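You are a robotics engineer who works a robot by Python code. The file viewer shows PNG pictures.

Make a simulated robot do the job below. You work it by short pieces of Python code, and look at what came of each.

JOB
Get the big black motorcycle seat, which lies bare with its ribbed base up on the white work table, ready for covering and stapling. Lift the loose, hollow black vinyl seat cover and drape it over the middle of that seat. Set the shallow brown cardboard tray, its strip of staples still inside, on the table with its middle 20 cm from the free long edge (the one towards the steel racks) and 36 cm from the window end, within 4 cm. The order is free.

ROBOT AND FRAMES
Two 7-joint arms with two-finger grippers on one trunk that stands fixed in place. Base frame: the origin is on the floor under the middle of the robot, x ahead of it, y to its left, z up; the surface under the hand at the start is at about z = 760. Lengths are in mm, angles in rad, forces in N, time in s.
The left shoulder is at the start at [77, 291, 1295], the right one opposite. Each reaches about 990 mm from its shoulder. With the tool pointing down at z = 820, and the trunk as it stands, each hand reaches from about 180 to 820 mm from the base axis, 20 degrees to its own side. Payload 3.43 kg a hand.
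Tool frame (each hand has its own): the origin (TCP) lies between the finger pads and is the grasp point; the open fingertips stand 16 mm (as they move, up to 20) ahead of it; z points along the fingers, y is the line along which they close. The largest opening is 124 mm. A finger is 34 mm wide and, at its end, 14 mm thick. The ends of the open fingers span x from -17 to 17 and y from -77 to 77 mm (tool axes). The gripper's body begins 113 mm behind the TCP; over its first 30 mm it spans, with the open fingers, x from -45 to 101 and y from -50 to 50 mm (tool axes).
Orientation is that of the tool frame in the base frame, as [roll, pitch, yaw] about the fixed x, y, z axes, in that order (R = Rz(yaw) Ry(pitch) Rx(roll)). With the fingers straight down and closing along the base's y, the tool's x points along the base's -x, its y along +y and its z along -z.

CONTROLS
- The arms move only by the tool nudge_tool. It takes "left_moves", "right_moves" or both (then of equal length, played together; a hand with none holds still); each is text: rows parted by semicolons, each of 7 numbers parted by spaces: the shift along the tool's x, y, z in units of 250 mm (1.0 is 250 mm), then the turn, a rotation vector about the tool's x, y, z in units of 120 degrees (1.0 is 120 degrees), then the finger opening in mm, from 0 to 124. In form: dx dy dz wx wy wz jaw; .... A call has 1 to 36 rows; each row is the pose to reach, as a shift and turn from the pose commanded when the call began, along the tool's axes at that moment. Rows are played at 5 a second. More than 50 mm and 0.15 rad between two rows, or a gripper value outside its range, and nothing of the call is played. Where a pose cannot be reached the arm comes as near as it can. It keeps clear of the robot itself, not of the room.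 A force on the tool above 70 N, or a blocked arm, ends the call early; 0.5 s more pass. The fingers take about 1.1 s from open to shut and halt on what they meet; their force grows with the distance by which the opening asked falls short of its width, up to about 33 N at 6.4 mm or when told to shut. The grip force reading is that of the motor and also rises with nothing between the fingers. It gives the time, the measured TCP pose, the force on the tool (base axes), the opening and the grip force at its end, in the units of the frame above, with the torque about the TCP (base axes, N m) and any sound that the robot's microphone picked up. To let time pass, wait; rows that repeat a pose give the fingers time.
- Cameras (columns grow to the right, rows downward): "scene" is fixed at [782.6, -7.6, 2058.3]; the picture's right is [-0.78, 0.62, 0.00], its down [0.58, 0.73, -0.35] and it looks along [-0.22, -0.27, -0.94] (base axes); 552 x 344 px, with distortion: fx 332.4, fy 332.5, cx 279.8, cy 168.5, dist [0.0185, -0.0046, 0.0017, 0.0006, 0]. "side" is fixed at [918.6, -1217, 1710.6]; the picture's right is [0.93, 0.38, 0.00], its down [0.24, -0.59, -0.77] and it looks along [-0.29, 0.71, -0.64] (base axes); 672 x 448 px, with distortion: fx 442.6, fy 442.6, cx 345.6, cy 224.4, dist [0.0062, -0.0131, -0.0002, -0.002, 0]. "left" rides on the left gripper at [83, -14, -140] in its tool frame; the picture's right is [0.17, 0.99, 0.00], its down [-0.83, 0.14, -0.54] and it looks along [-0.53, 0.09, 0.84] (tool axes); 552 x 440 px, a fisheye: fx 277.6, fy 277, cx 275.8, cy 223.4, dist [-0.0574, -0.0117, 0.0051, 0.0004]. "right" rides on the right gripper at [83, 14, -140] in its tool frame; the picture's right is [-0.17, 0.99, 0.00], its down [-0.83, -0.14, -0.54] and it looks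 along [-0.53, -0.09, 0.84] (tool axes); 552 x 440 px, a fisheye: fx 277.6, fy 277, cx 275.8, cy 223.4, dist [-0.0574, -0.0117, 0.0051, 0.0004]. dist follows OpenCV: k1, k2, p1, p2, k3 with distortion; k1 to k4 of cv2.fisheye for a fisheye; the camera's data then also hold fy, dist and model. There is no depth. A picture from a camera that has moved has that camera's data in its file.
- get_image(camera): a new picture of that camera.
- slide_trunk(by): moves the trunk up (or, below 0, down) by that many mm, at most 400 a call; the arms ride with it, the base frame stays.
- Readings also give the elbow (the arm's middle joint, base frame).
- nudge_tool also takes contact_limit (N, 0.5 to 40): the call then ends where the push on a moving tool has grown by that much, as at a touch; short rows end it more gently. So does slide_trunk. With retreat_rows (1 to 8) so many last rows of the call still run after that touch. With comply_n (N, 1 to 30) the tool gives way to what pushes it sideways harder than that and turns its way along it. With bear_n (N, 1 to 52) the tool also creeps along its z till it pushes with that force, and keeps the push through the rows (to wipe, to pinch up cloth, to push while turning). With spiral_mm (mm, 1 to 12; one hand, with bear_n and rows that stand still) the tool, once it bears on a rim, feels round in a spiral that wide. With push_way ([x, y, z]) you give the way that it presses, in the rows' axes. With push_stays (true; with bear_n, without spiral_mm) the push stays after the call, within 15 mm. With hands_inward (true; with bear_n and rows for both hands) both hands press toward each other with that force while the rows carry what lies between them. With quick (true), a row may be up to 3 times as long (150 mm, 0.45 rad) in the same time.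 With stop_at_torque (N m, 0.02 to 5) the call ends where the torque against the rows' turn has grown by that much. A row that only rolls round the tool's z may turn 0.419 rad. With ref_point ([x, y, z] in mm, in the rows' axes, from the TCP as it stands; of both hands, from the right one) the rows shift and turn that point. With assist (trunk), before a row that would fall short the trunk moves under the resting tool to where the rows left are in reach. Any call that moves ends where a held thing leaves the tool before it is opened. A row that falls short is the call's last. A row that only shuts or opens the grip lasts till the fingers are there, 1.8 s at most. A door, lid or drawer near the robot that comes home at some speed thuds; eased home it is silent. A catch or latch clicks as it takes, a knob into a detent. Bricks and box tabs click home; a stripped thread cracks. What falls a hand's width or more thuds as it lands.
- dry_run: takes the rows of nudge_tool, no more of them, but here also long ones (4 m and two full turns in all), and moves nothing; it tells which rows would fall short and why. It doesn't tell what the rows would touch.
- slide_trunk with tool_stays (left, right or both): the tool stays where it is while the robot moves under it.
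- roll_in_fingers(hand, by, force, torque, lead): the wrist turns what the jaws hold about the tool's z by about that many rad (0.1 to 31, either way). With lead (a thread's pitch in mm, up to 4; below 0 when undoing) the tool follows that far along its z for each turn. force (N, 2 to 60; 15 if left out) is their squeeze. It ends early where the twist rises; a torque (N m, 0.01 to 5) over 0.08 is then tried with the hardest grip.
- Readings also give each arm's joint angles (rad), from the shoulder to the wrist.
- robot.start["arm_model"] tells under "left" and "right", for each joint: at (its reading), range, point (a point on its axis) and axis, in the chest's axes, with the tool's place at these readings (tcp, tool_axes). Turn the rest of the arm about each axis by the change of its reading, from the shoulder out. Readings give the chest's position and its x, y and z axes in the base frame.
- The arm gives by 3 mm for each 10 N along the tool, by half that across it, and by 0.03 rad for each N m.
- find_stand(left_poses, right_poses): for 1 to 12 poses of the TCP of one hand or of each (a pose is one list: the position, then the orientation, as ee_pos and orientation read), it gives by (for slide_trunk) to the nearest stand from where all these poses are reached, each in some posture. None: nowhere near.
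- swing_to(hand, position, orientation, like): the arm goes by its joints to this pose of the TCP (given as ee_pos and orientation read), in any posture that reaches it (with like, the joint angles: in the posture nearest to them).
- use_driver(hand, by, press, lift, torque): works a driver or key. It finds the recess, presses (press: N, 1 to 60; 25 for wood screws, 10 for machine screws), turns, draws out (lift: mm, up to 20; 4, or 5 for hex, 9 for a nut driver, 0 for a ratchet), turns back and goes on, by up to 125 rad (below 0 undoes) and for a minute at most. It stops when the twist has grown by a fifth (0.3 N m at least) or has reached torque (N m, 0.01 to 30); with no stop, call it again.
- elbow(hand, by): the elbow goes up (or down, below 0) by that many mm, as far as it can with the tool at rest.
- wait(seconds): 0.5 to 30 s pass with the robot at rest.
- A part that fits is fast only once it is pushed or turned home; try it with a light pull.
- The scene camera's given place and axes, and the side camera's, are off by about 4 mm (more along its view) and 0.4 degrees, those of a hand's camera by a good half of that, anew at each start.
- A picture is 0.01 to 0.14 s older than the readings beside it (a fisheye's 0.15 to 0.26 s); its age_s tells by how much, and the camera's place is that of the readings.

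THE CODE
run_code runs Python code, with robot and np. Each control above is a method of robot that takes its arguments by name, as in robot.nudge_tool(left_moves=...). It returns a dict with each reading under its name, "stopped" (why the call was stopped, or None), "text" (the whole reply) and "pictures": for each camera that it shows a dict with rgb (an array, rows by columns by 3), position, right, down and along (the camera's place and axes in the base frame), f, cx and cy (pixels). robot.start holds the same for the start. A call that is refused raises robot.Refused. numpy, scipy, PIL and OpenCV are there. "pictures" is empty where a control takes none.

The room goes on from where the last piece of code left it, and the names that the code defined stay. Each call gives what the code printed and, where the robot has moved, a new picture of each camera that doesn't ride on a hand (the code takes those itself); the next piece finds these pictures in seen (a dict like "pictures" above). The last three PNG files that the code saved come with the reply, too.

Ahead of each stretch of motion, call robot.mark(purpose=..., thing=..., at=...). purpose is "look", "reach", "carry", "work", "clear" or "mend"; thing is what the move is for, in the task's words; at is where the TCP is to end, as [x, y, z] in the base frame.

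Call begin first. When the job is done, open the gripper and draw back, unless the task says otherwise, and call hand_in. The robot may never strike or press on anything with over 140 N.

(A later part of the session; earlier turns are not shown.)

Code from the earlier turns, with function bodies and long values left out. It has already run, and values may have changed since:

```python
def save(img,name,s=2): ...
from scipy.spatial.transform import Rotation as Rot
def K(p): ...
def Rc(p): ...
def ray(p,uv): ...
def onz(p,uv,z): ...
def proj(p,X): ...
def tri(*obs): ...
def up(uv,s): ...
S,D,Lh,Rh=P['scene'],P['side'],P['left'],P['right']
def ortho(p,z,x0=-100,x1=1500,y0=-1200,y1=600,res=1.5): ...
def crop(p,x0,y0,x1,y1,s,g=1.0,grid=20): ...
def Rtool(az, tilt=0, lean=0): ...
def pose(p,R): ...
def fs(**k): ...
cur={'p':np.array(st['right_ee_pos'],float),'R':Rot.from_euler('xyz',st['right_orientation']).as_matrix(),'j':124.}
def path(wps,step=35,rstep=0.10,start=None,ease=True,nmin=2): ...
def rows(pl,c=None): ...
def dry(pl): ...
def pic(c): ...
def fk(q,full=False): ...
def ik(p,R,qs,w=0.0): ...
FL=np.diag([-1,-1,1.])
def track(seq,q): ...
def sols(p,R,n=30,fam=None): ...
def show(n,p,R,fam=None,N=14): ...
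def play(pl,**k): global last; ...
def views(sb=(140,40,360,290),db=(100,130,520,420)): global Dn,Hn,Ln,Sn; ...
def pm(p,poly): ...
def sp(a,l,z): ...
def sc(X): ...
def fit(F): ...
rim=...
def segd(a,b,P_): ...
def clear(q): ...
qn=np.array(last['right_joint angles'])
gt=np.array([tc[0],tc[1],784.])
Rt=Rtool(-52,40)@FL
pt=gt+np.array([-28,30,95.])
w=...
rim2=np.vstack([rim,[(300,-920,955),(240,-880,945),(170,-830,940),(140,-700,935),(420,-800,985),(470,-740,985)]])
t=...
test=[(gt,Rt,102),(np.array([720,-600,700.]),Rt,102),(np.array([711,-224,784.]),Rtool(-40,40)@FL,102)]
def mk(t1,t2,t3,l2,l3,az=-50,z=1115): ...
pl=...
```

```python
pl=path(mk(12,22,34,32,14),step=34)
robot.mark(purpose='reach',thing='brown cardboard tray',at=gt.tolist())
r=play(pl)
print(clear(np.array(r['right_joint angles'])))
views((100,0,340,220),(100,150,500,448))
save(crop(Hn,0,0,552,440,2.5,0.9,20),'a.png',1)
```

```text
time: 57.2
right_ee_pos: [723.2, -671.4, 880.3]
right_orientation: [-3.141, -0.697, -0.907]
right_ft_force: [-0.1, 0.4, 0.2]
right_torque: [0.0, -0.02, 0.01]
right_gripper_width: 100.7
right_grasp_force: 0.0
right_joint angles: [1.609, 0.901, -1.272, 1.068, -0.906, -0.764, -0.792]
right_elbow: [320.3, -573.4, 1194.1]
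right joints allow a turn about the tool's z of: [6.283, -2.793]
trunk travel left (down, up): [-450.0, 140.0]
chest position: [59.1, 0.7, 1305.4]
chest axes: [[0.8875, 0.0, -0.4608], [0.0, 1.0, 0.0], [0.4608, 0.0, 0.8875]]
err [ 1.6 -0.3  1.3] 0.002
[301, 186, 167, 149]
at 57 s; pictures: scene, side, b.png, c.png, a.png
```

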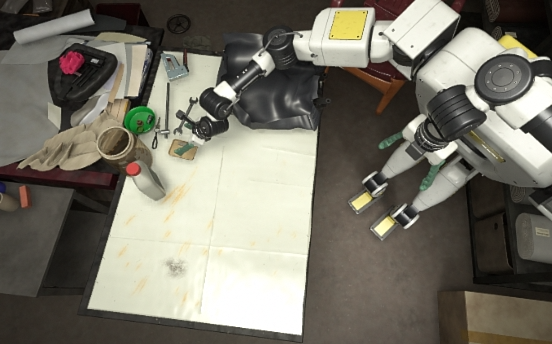

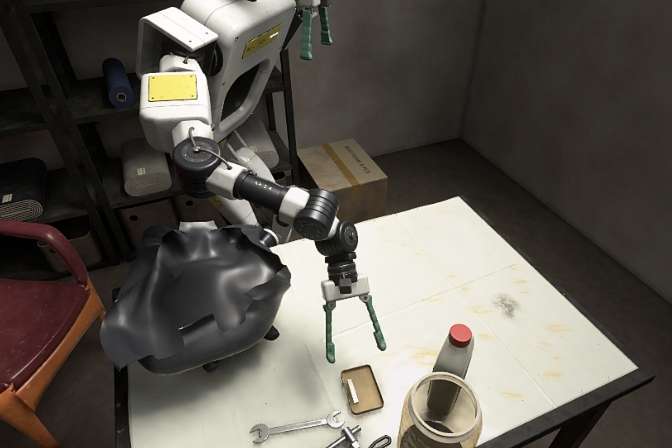

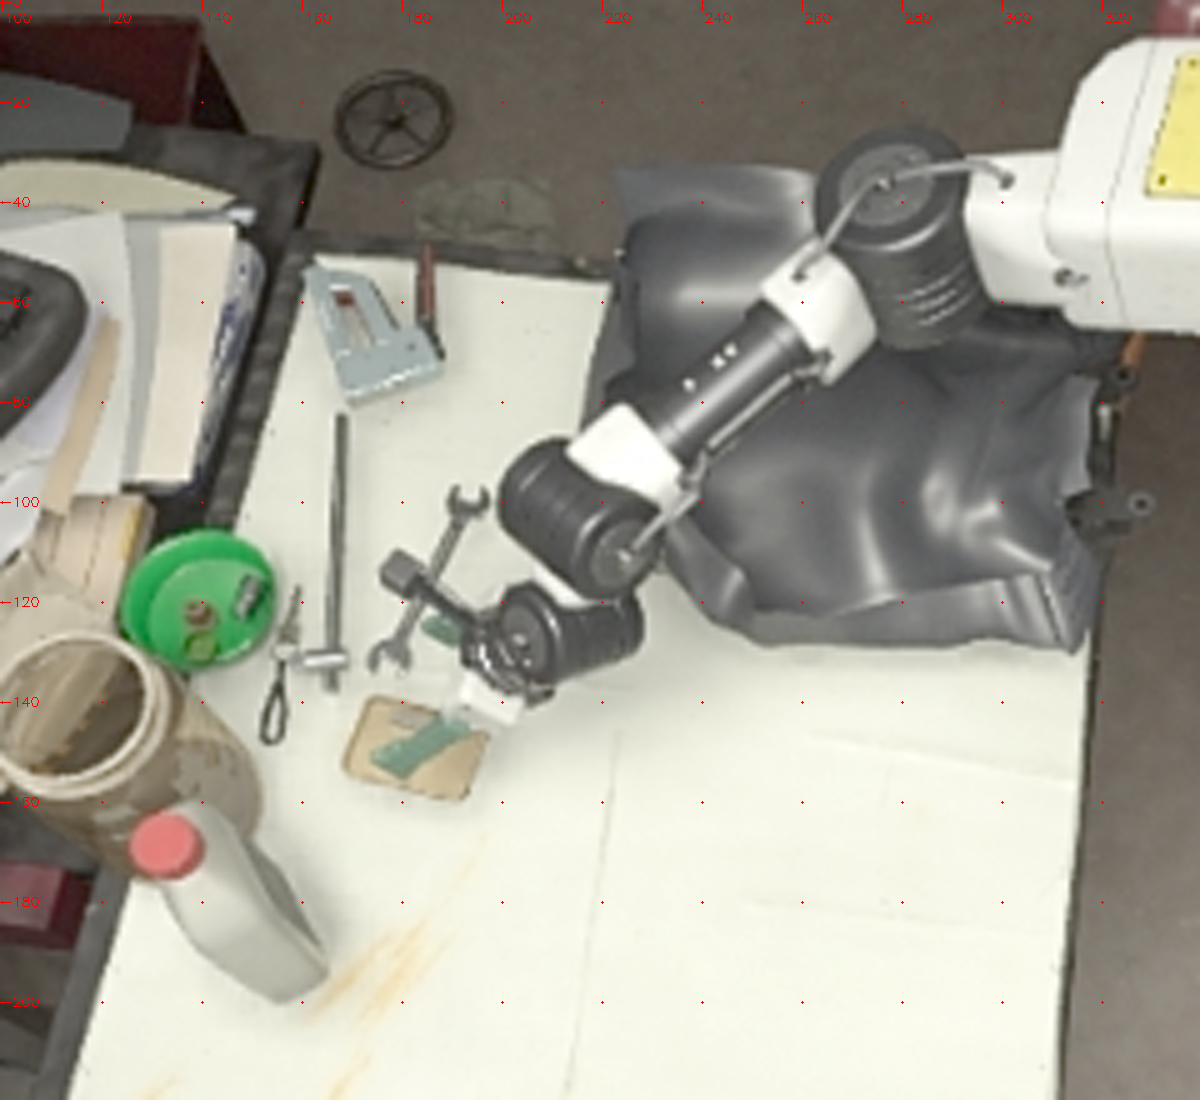

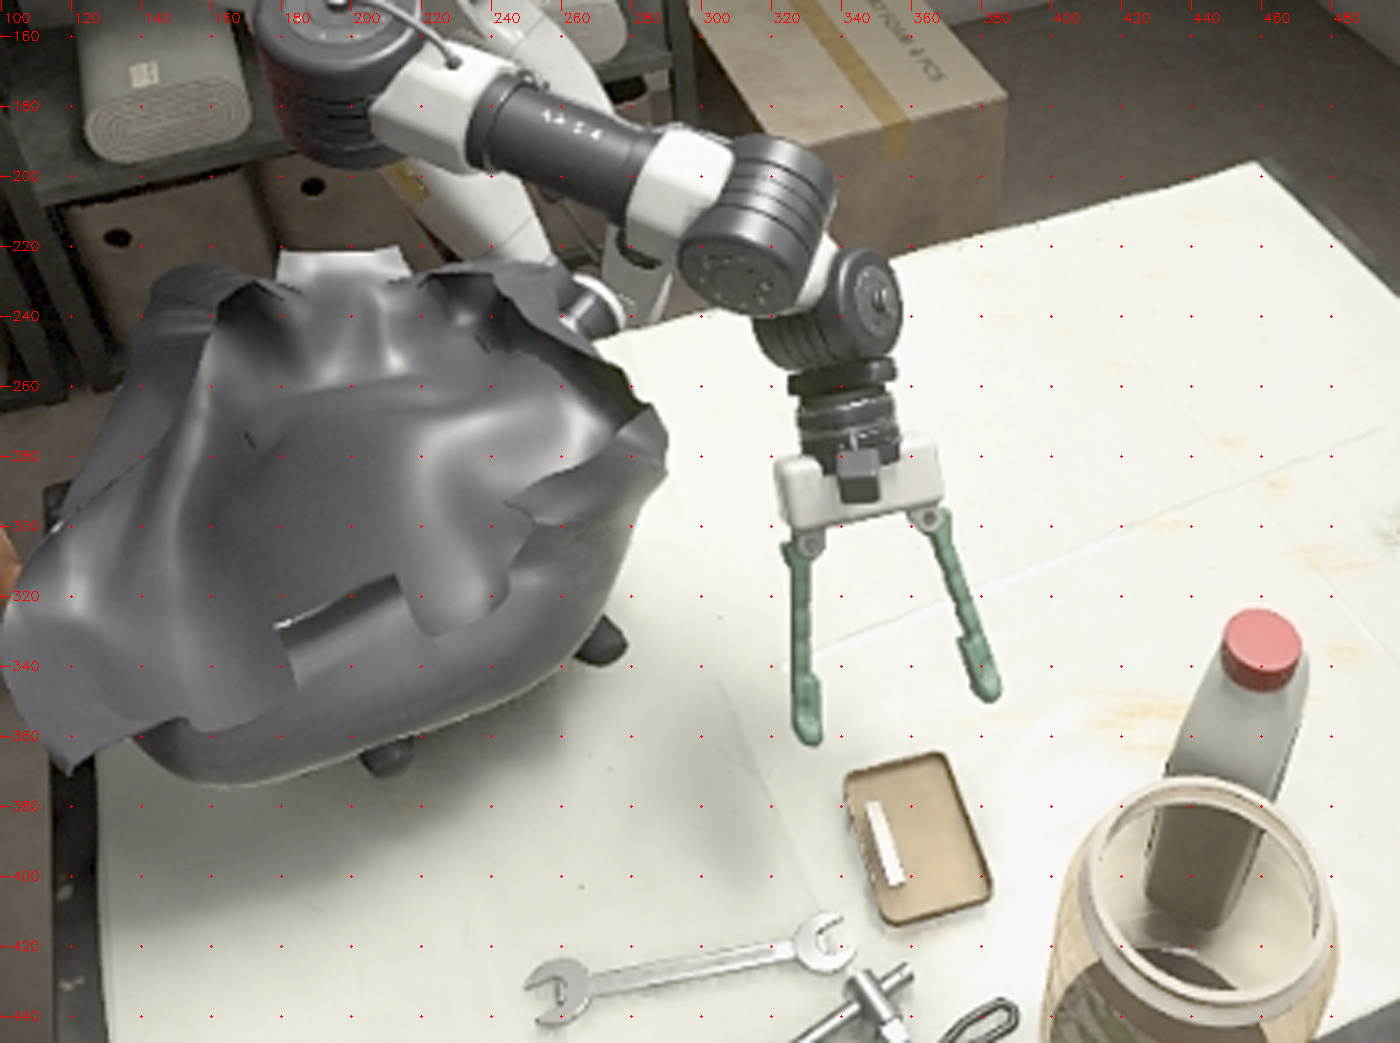

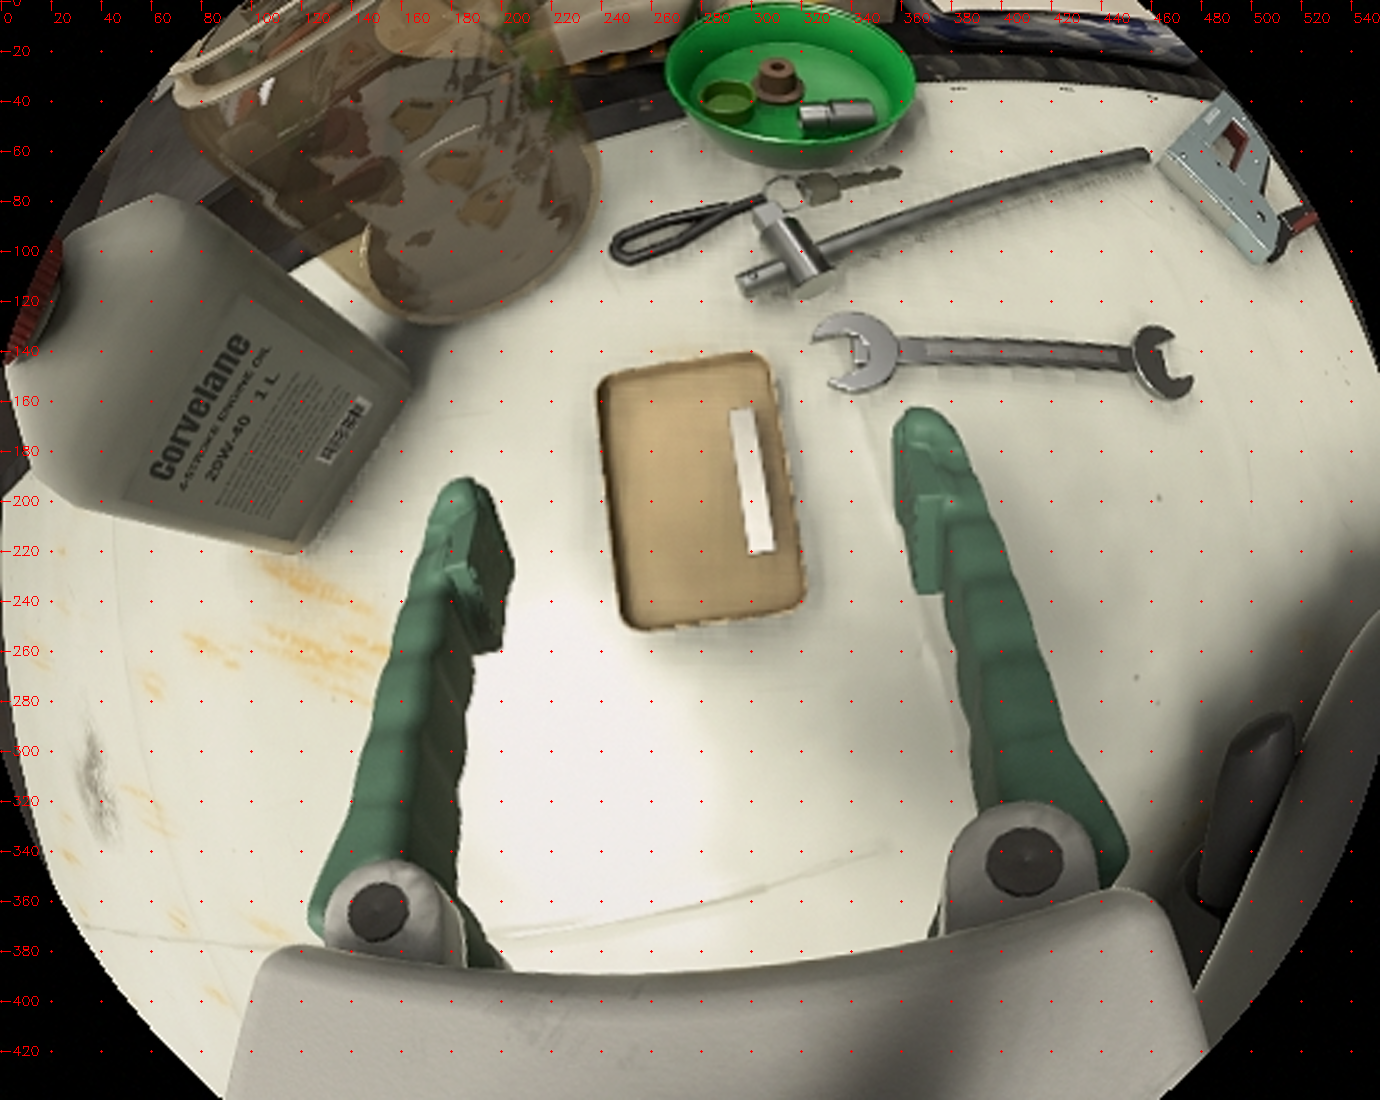

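```python
hs=((307,139),(322.5,242),(247.5,253.5),(237,149.5));ss=((173,138.2),(198,143.2),(192.7,160.3),(167,154.4));ds=((352,414),(339.5,370.5),(369,363),(384.5,405))
for h,s_,d_ in zip(hs,ss,ds): print(tri((Hn,h),(S,s_)),tri((Hn,h),(D,d_)))
for z in (772,776,780):
    X=onz(Hn,hs,z);d=(X[0]+X[3]-X[1]-X[2])/2;print(z,X.mean(0).round(1),np.linalg.norm(d).round(1),np.degrees(np.arctan2(d[1],d[0])).round(1),np.linalg.norm((X[0]+X[1]-X[2]-X[3])/2).round(1))
print('hand-hand',tri((Hn,np.mean(hs,0)),(Rh,up((1319-938,483),1.7))))
print('wrench',onz(Hn,[(331,154),(343,157),(324,135)],765).round())
# finger tips in side view
Rm=Rot.from_euler('xyz',last['right_orientation']).as_matrix();pm_=np.array(last['right_ee_pos'])
print(proj(Dn,[pm_+Rm@[0,57,16],pm_+Rm@[0,-57,16]]),proj(Sn,[pm_+Rm@[17,-57,16],pm_+Rm@[-17,-57,16]]))
save(np.hstack([crop(Sn,285,310,325,344,14,0.6,5),crop(Dn,445,180,485,214,14,0.6,5),crop(Ln,295,240,335,274,14,0.6,5)]),'a.png',1)
save(np.hstack([crop(Sn,165,125,215,165,14,0.8,5),crop(Ln,40,185,90,225,14,0.8,5)]),'b.png',1)
```

```text
(array([ 755.7, -770.2,  771.3]), [3.3, 3.3]) (array([ 751.2, -765.8,  776.5]), [1.3, 1.3])
(array([ 688.1, -679.5,  786.4]), [0.1, 0.1]) (array([ 686.2, -680.5,  780.7]), [1.8, 1.8])
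(array([ 746.5, -634.2,  773.3]), [1.3, 1.3]) (array([ 742.9, -635.2,  781. ]), [1.1, 1.1])
(array([ 816. , -723.8,  769.6]), [2.2, 2.2]) (array([ 809.9, -720.5,  778.2]), [0.7, 0.7])
772 [ 749.9 -700.7  772. ] 109.8 -52.6 74.9
776 [ 749.1 -700.1  776. ] 108.2 -52.6 73.8
780 [ 748.3 -699.5  780. ] 106.5 -52.6 72.6
hand-hand (array([ 751.6, -699.3,  756.7]), [1.6, 1.6])
wrench [[ 724. -767.  765.]
 [ 711. -771.  765.]
 [ 741. -783.  765.]]
[[333.27255313 360.80051283]
 [382.74288604 348.5270666 ]] [[175.49605764 151.57517135]
 [183.470365   155.21849717]]
at 57 s; pictures: a.png, b.png
```

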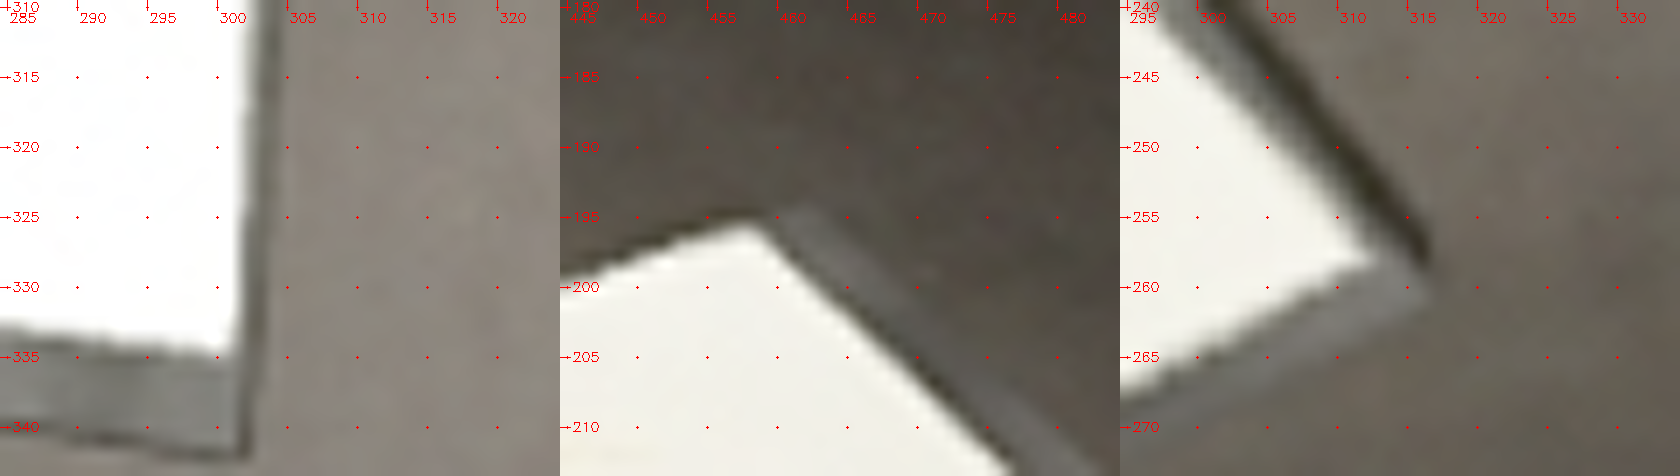

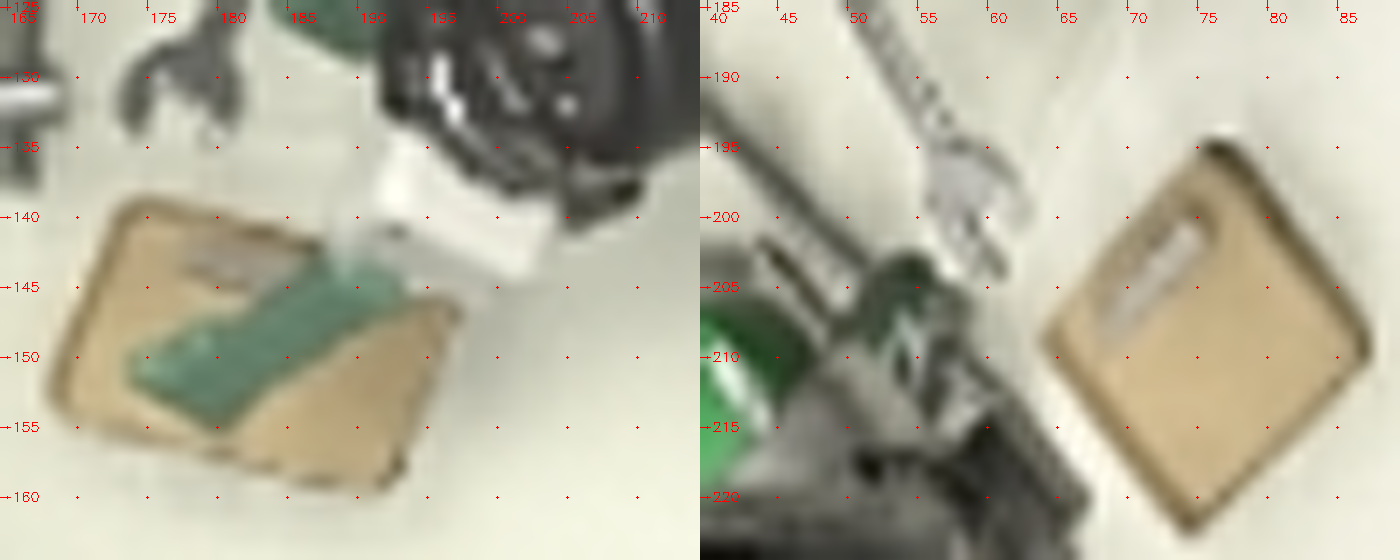

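```python
Rt=Rtool(-52.5,38)@FL;gt=np.array([749.5,-700.5,785.])
pl=path([(gt+[-3,3,35],Rt,98),(gt+[0,0,9],Rt,96)],step=20)
t=robot.dry_run(right_moves=rows(pl+[(gt-[0,0,4],Rt,96)]))['text'];print(t)
if t.startswith('every'):
    robot.mark(purpose='reach',thing='brown cardboard tray',at=gt.tolist())
    r=play(pl)
    if not r['stopped']:
        r=play([(gt+[0,0,4],Rt,96),(gt,Rt,96)],contact_limit=3)
    print(clear(np.array(r['right_joint angles'])))
    views((100,0,340,220),(200,230,460,448))
    save(crop(Hn,100,60,460,360,3.5,0.9,20),'a.png',1)
    save(np.hstack([crop(Dn,315,340,405,430,8,0.8,10),crop(Ln,30,150,120,240,8,0.8,10)]),'b.png',1)
```

```text
every row is in reach
time: 58.9
right_ee_pos: [749.7, -700.2, 793.3]
right_orientation: [-3.138, -0.663, -0.92]
right_ft_force: [0.1, -0.2, -0.4]
right_torque: [0.01, -0.03, 0.02]
right_gripper_width: 97.3
right_grasp_force: 0.1
right_joint angles: [1.569, 0.667, -1.326, 0.518, -0.641, -0.513, -1.058]
right_elbow: [364.9, -503.7, 1153.3]
right joints allow a turn about the tool's z of: [6.283, -2.793]
trunk travel left (down, up): [-450.0, 140.0]
chest position: [59.1, 0.7, 1305.4]
chest axes: [[0.8875, 0.0, -0.4608], [0.0, 1.0, 0.0], [0.4608, 0.0, 0.8875]]
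err [ 0.2  0.3 -0.7] 0.003
time: 59.7
right_ee_pos: [748.8, -699.3, 783.2]
right_orientation: [-3.137, -0.665, -0.918]
right_ft_force: [0.5, 0.1, -0.1]
right_torque: [-0.01, -0.01, -0.02]
right_gripper_width: 97.3
right_grasp_force: 0.0
right_joint angles: [1.56, 0.641, -1.328, 0.466, -0.616, -0.489, -1.077]
right_elbow: [371.6, -495.6, 1147.3]
right joints allow a turn about the tool's z of: [6.283, -2.793]
trunk travel left (down, up): [-450.0, 140.0]
chest position: [59.2, 0.7, 1305.4]
chest axes: [[0.8875, 0.0, -0.4609], [0.0, 1.0, 0.0], [0.4609, 0.0, 0.8875]]
err [-0.7  1.2 -1.8] 0.004
[245, 124, 129, 148]
at 60 s; pictures: scene, side, c.png, a.png, b.png
```

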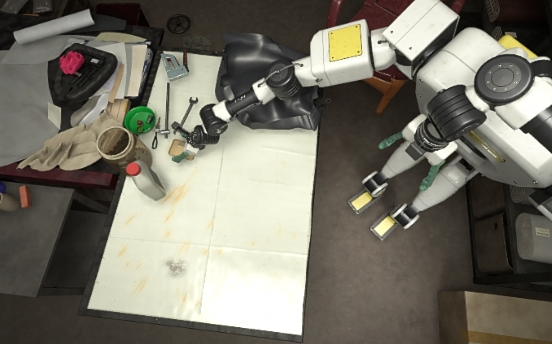

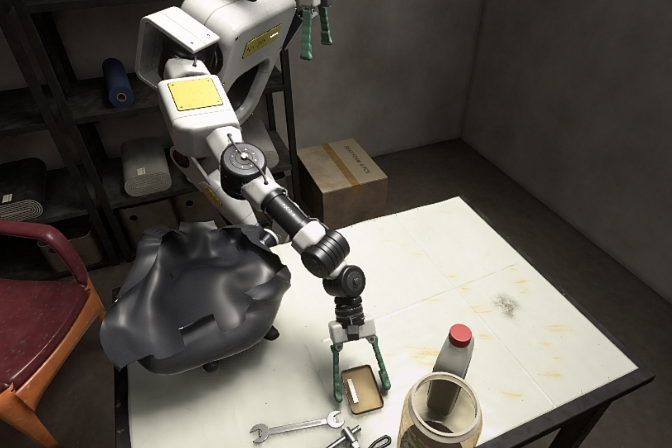

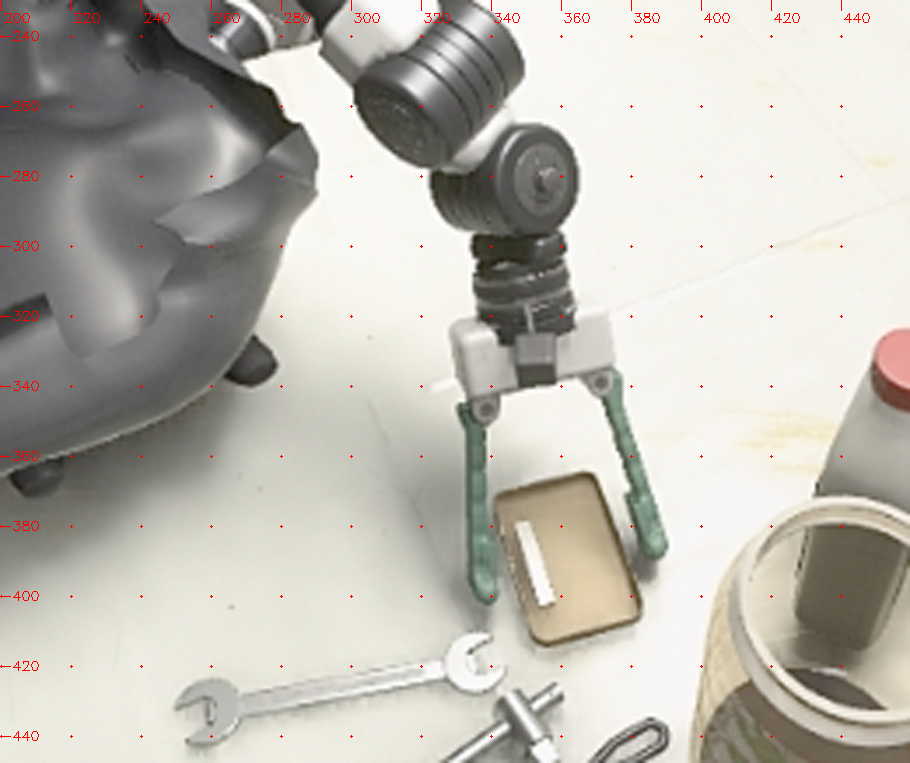

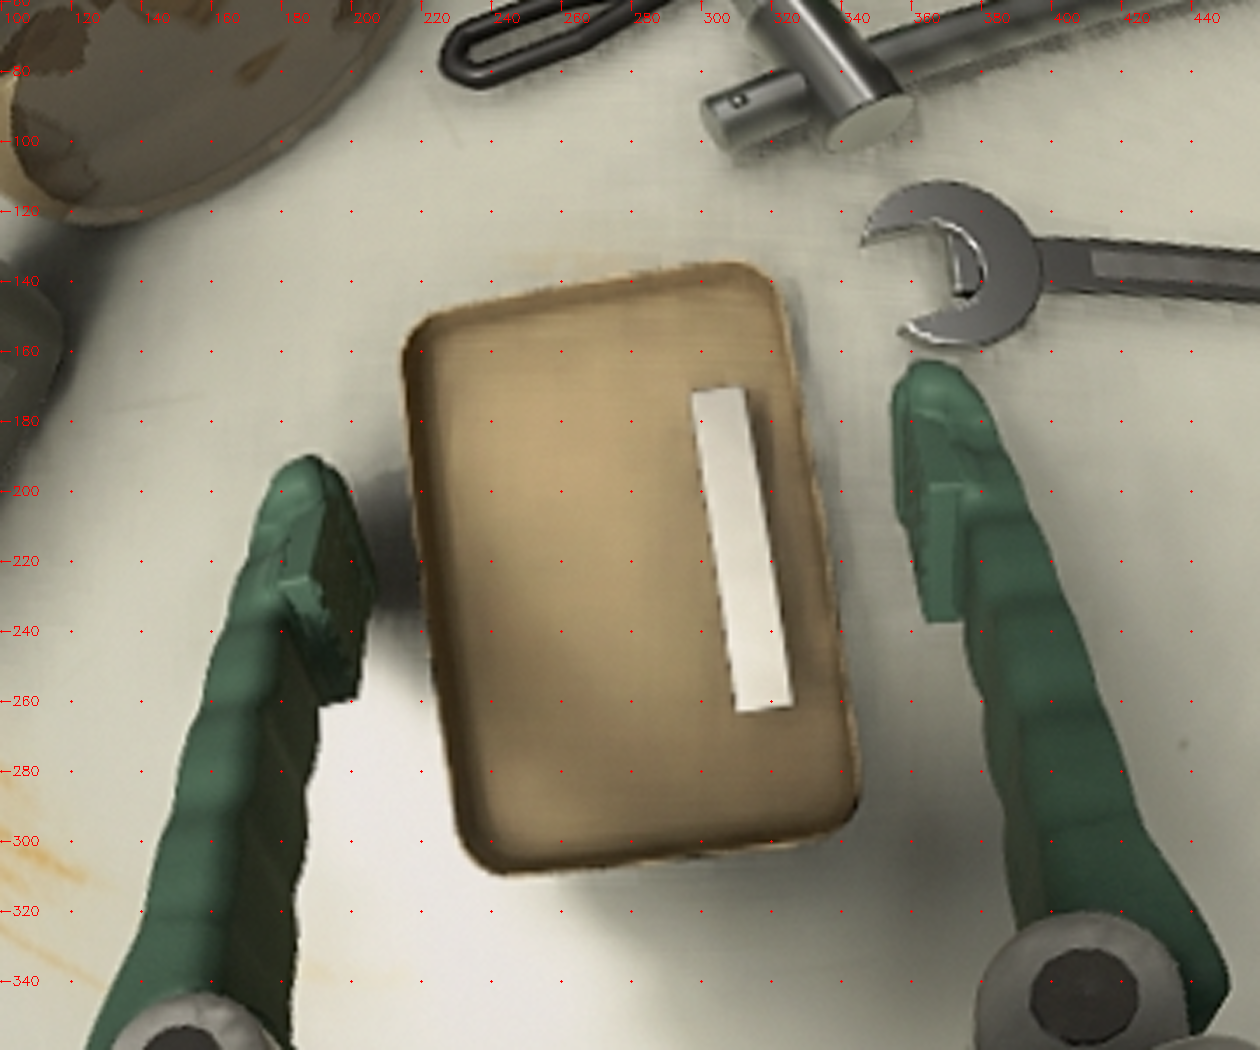

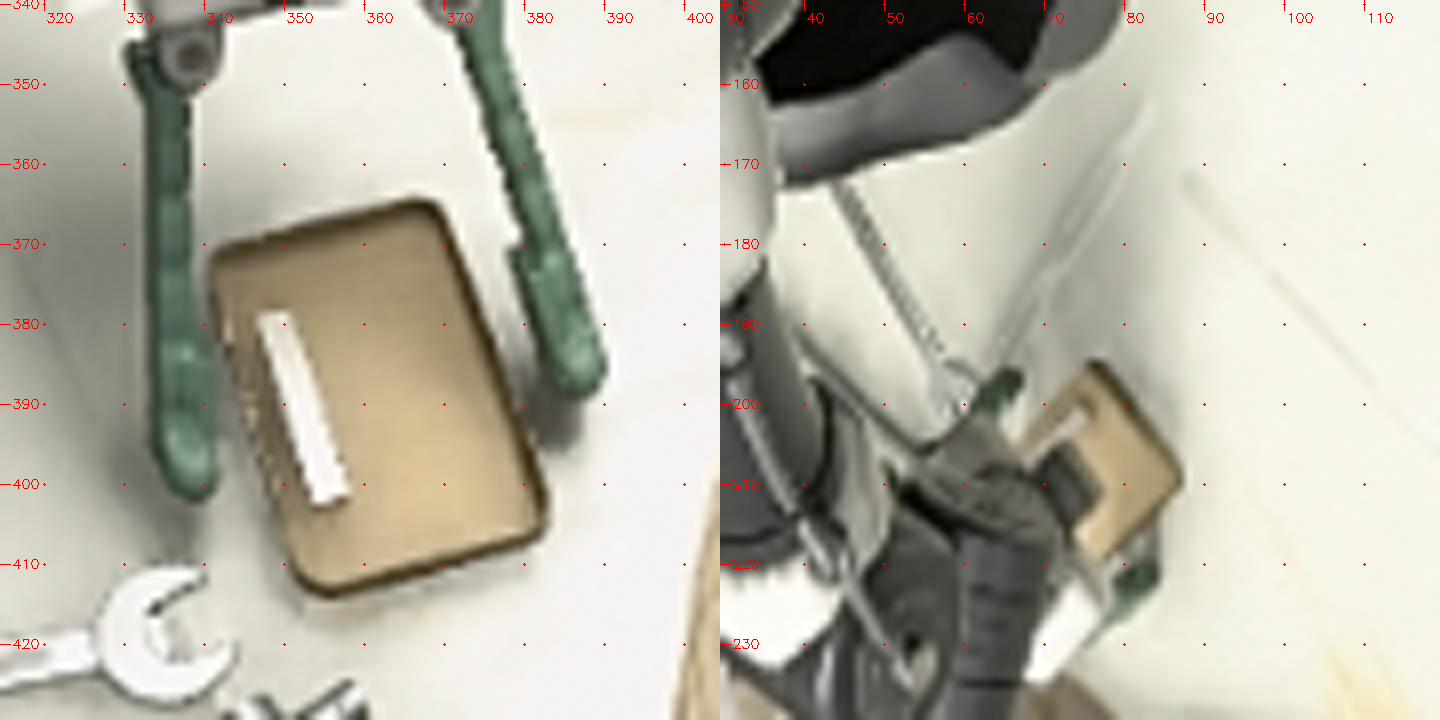

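```python
hs2=((322,132),(347,298),(233,311.5),(213,150))
for z in (768,772,776,780):
    X=onz(Hn,hs2,z);d=(X[0]+X[3]-X[1]-X[2])/2;print(z,X.mean(0).round(1),np.linalg.norm(d).round(1),np.degrees(np.arctan2(d[1],d[0])).round(1),np.linalg.norm((X[0]+X[1]-X[2]-X[3])/2).round(1))
r=play([(gt,Rt,69)])
Hn=pic('right');save(crop(Hn,100,60,460,360,3.5,0.9,20),'a.png',1)
```

```text
768 [ 747.8 -699.2  768. ] 113.9 -52.3 77.3
772 [ 747.2 -699.1  772. ] 111.3 -52.3 75.5
776 [ 746.7 -698.9  776. ] 108.8 -52.3 73.8
780 [ 746.2 -698.8  780. ] 106.2 -52.3 72.1
time: 61.0
right_ee_pos: [747.5, -700.3, 785.3]
right_orientation: [-3.137, -0.665, -0.918]
right_ft_force: [-0.3, -0.1, -0.3]
right_mean force: [-0.06, 0.12, 0.01]
right_torque: [0.03, 0.02, -0.02]
right_gripper_width: 73.7
right_grasp_force: 17.9
right_joint angles: [1.559, 0.644, -1.328, 0.471, -0.616, -0.489, -1.075]
right_elbow: [368.2, -497.5, 1149.2]
right joints allow a turn about the tool's z of: [6.283, -2.793]
trunk travel left (down, up): [-450.0, 140.0]
chest position: [59.1, 0.7, 1305.4]
chest axes: [[0.8875, 0.0, -0.4608], [0.0, 1.0, 0.0], [0.4608, 0.0, 0.8875]]
err [-2.   0.2  0.3] 0.004
at 61 s; pictures: scene, side, a.png
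```

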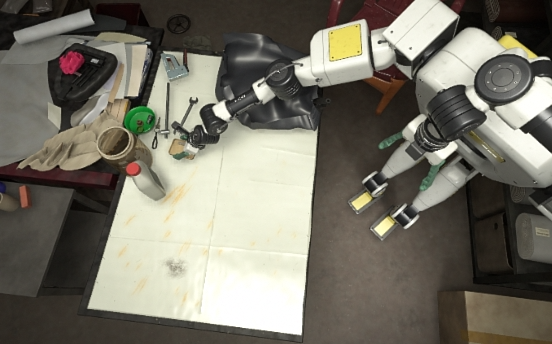

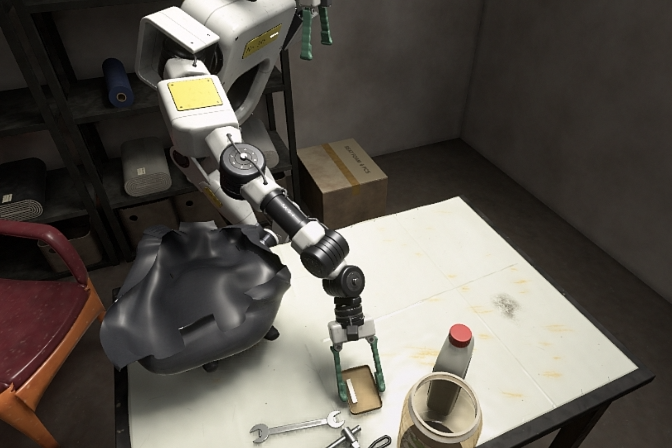

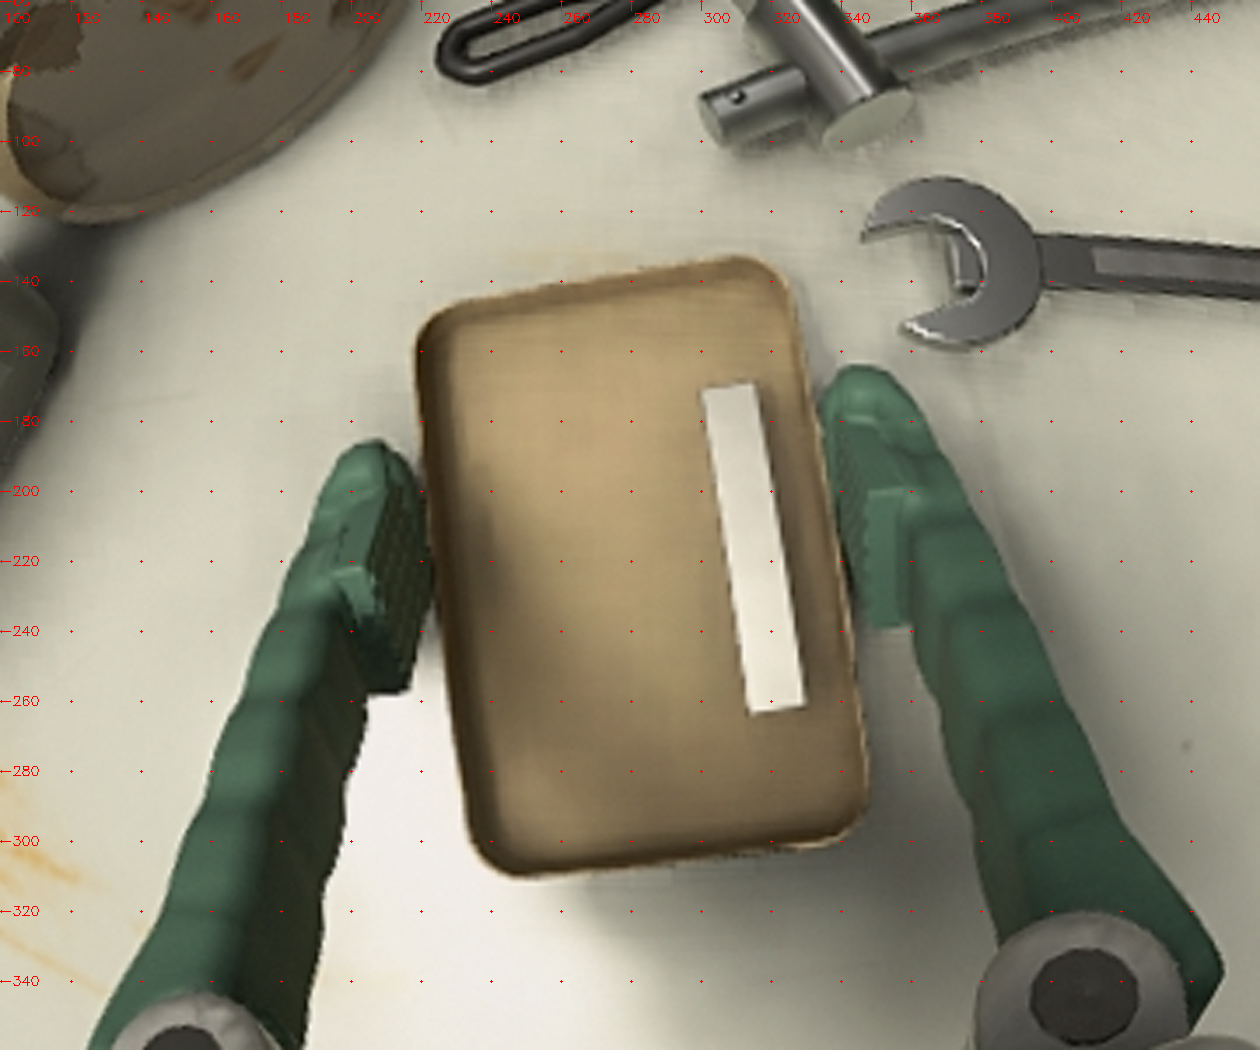

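```python
cn=np.array([onz(Sn,(302.5,342),760),onz(Dn,(463,193.5),760),onz(Ln,(317,260),760)]);print(cn.round())
corner=cn.mean(0)[:2];eL=np.array([-.7071,-.7071]);eW=np.array([.7071,-.7071])
goal=corner+360*eL+200*eW;print('goal',goal)
Rp=Rtool(-45,38)@FL;gp=np.r_[goal+4*eL,785.]
w=[(gt+[-3,8,38],Rt,69),((730,-600,850),Rtool(-51,38)@FL,69),((710,-320,845),Rtool(-46,38)@FL,69),(gp+[0,-12,35],Rp,69),(gp+[0,0,8],Rp,69)]
pl=path(w,step=26)
t=robot.dry_run(right_moves=rows(pl+[(gp,Rp,69)]))['text'];print(len(pl),t)
if t.startswith('every') and np.linalg.norm(goal-[708,-225])<12:
    robot.mark(purpose='carry',thing='brown cardboard tray',at=gp.tolist())
    r=play(pl)
    views((140,150,340,344),(250,150,520,360))
```

```text
[[821. 167. 760.]
 [817. 177. 760.]
 [812. 171. 760.]]
goal [ 703.51168243 -224.5421632 ]
23 every row is in reach
time: 66.1
right_ee_pos: [700.0, -226.0, 794.4]
right_orientation: [-3.141, -0.663, -0.787]
right_ft_force: [-0.6, -0.2, -0.4]
right_torque: [0.03, -0.04, 0.0]
right_gripper_width: 73.7
right_grasp_force: 18.3
right_joint angles: [1.737, 0.141, -1.772, 1.063, -1.328, -0.812, 0.201]
right_elbow: [440.8, -312.0, 1166.7]
right joints allow a turn about the tool's z of: [6.283, -3.665]
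trunk travel left (down, up): [-450.0, 140.0]
chest position: [59.3, 0.8, 1303.0]
chest axes: [[0.8864, 0.0, -0.4628], [0.0, 1.0, -0.0001], [0.4628, 0.0001, 0.8864]]
err [-0.7  1.4  1.4] 0.001
at 66 s; pictures: scene, side, a.png, b.png, c.png
```

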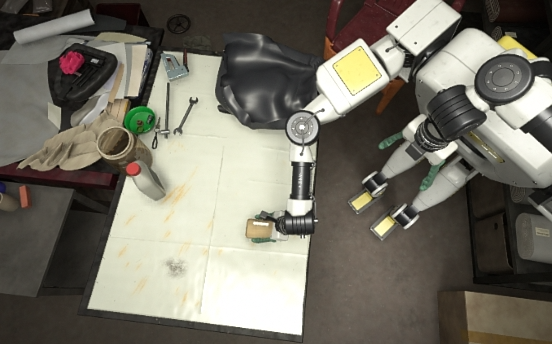

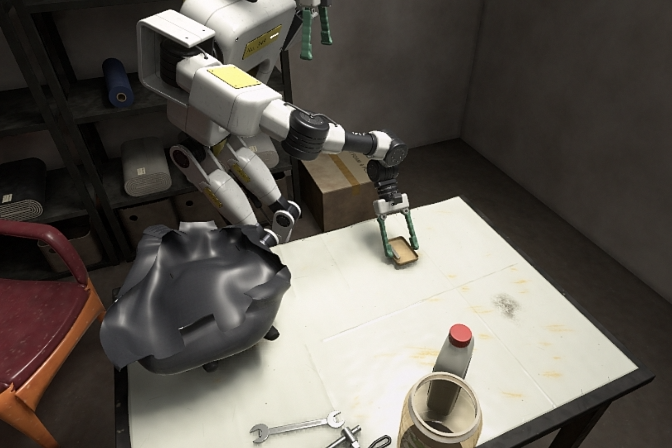

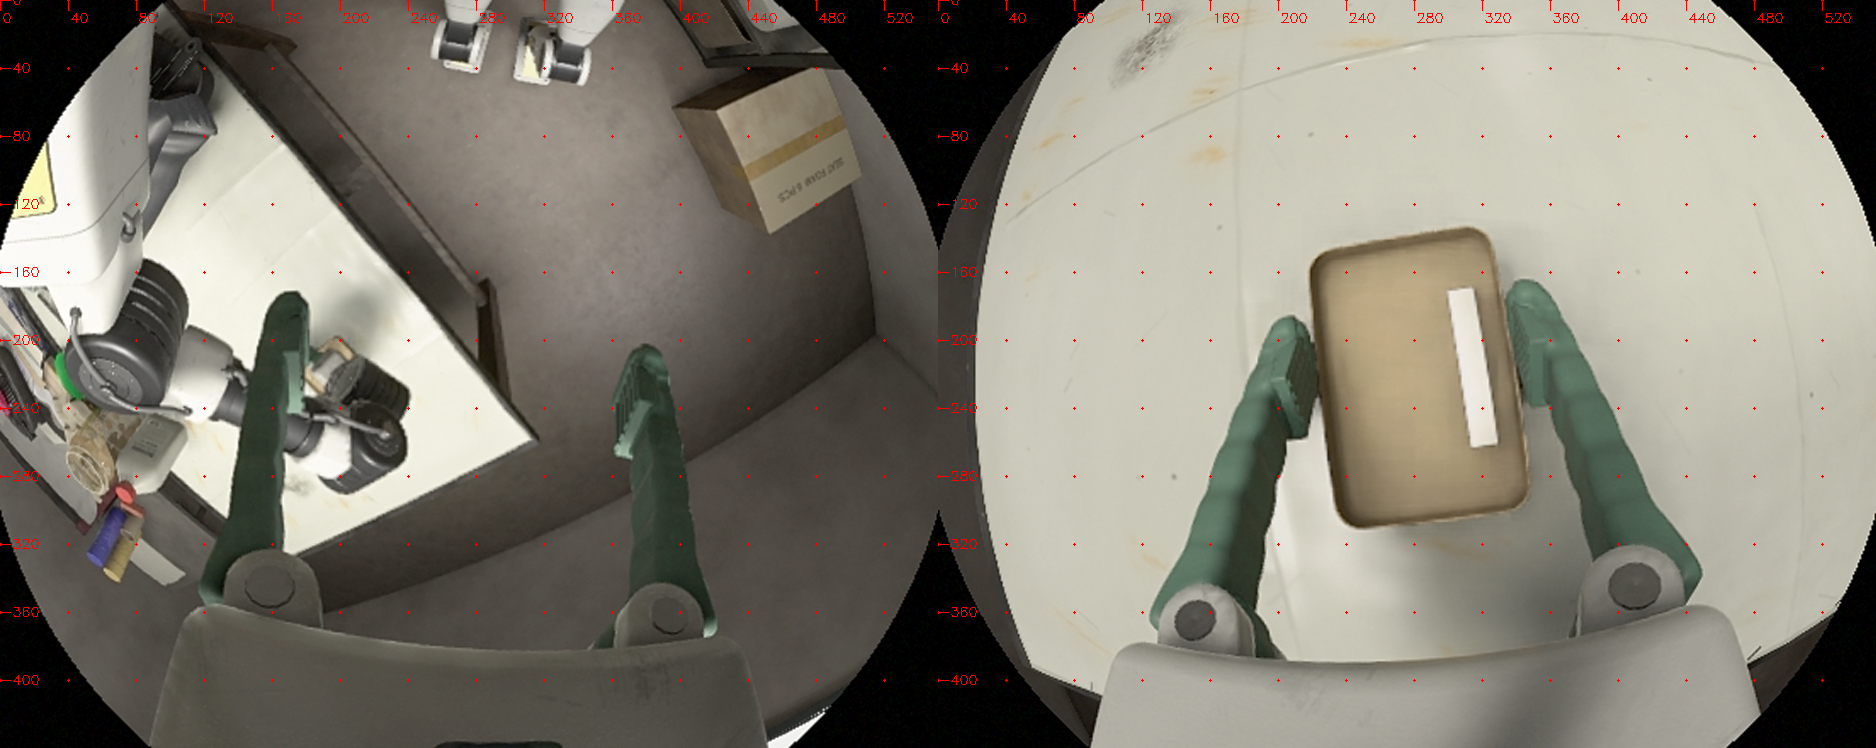

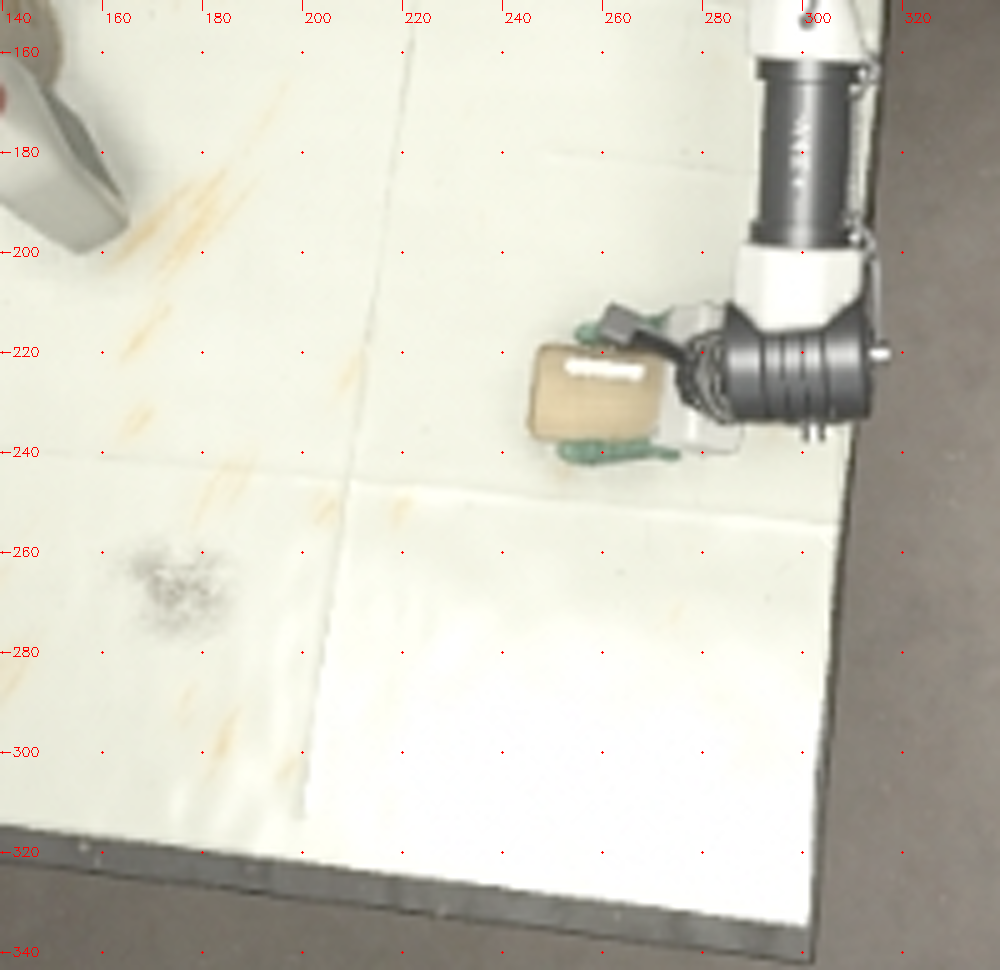

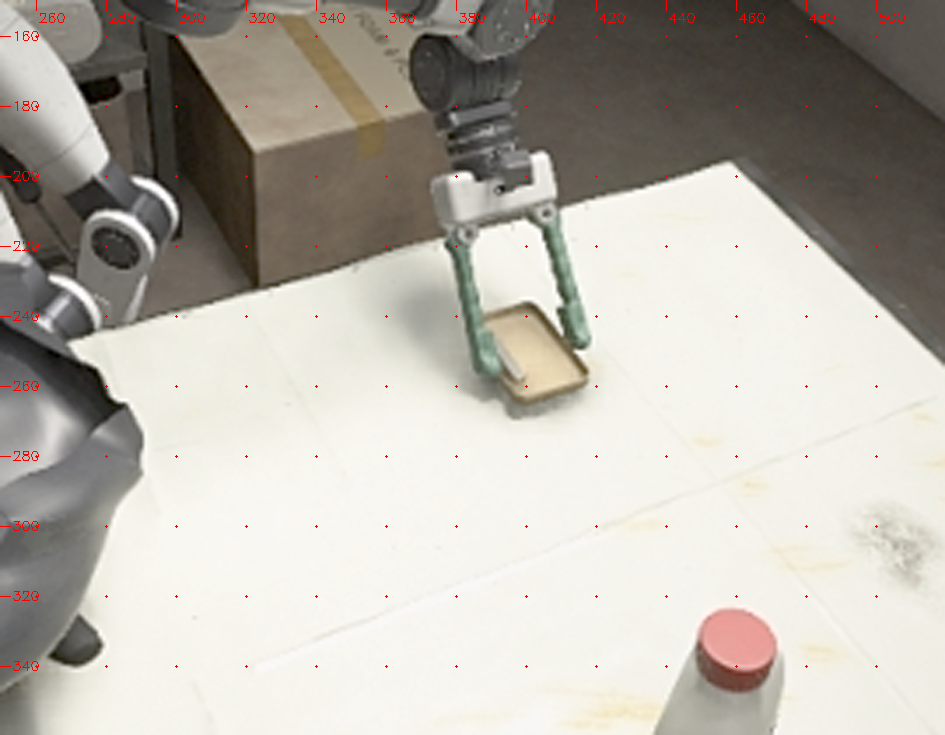

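```python
robot.mark(purpose='carry',thing='brown cardboard tray',at=gp.tolist())
r=play([(gp+[0,0,3],Rp,69),(gp+[0,0,-1],Rp,69)],contact_limit=2.5)
if r['right_ee_pos'][2]<787.5:
    p0=cur['p'].copy();R0_=cur['R'].copy()
    end=p0+[-50,-30,170]
    pl=[(p0,R0_,100.)]+path([(p0+[-6,6,45],R0_,100.),(end,Rtool(-30,32)@FL,100.)],step=26,start=dict(p=p0,R=R0_,j=100.))
    t=robot.dry_run(right_moves=rows(pl))['text'];print(t)
    if t.startswith('every'):
        robot.mark(purpose='clear',thing='brown cardboard tray',at=end.tolist())
        r=play(pl)
views((80,20,340,344),(80,150,660,448))
save(crop(Sn,80,20,340,344,3.5,0.7,20),'b.png',1);save(crop(Dn,80,150,660,448,2.8,0.7,20),'c.png',1)
save(np.hstack([crop(Sn,235,205,285,250,14,1,5),crop(Dn,375,230,425,275,14,1,5)]),'a.png',1)
```

```text
time: 66.9
right_ee_pos: [699.0, -225.2, 784.9]
right_orientation: [-3.141, -0.663, -0.785]
right_ft_force: [-0.3, 0.1, -0.6]
right_torque: [0.01, -0.01, 0.0]
right_gripper_width: 73.7
right_grasp_force: 17.8
right_joint angles: [1.723, 0.136, -1.78, 1.045, -1.304, -0.813, 0.185]
right_elbow: [441.0, -311.7, 1164.6]
right joints allow a turn about the tool's z of: [6.283, -3.491]
trunk travel left (down, up): [-450.0, 140.0]
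chest position: [59.5, 0.6, 1303.0]
chest axes: [[0.8864, 0.0, -0.463], [0.0, 1.0, 0.0], [0.463, 0.0, 0.8864]]
err [-1.7  2.2  0.9] 0.001
every row is in reach
time: 70.0
right_ee_pos: [649.7, -257.7, 954.4]
right_orientation: [3.139, -0.564, -0.522]
right_ft_force: [0.0, 0.8, 0.1]
right_torque: [0.03, 0.0, 0.04]
right_gripper_width: 100.6
right_grasp_force: 0.0
right_joint angles: [2.3, 0.363, -2.138, 1.792, -1.257, -0.401, 0.375]
right_elbow: [439.0, -403.6, 1372.8]
right joints allow a turn about the tool's z of: [2.618, -3.491]
trunk travel left (down, up): [-450.0, 140.0]
chest position: [58.8, 1.2, 1304.6]
chest axes: [[0.887, -0.0001, -0.4618], [0.0001, 1.0, 0.0], [0.4618, 0.0, 0.887]]
err [-1.  -0.3  0.4] 0.006
at 70 s; pictures: scene, side, b.png, c.png, a.png
```

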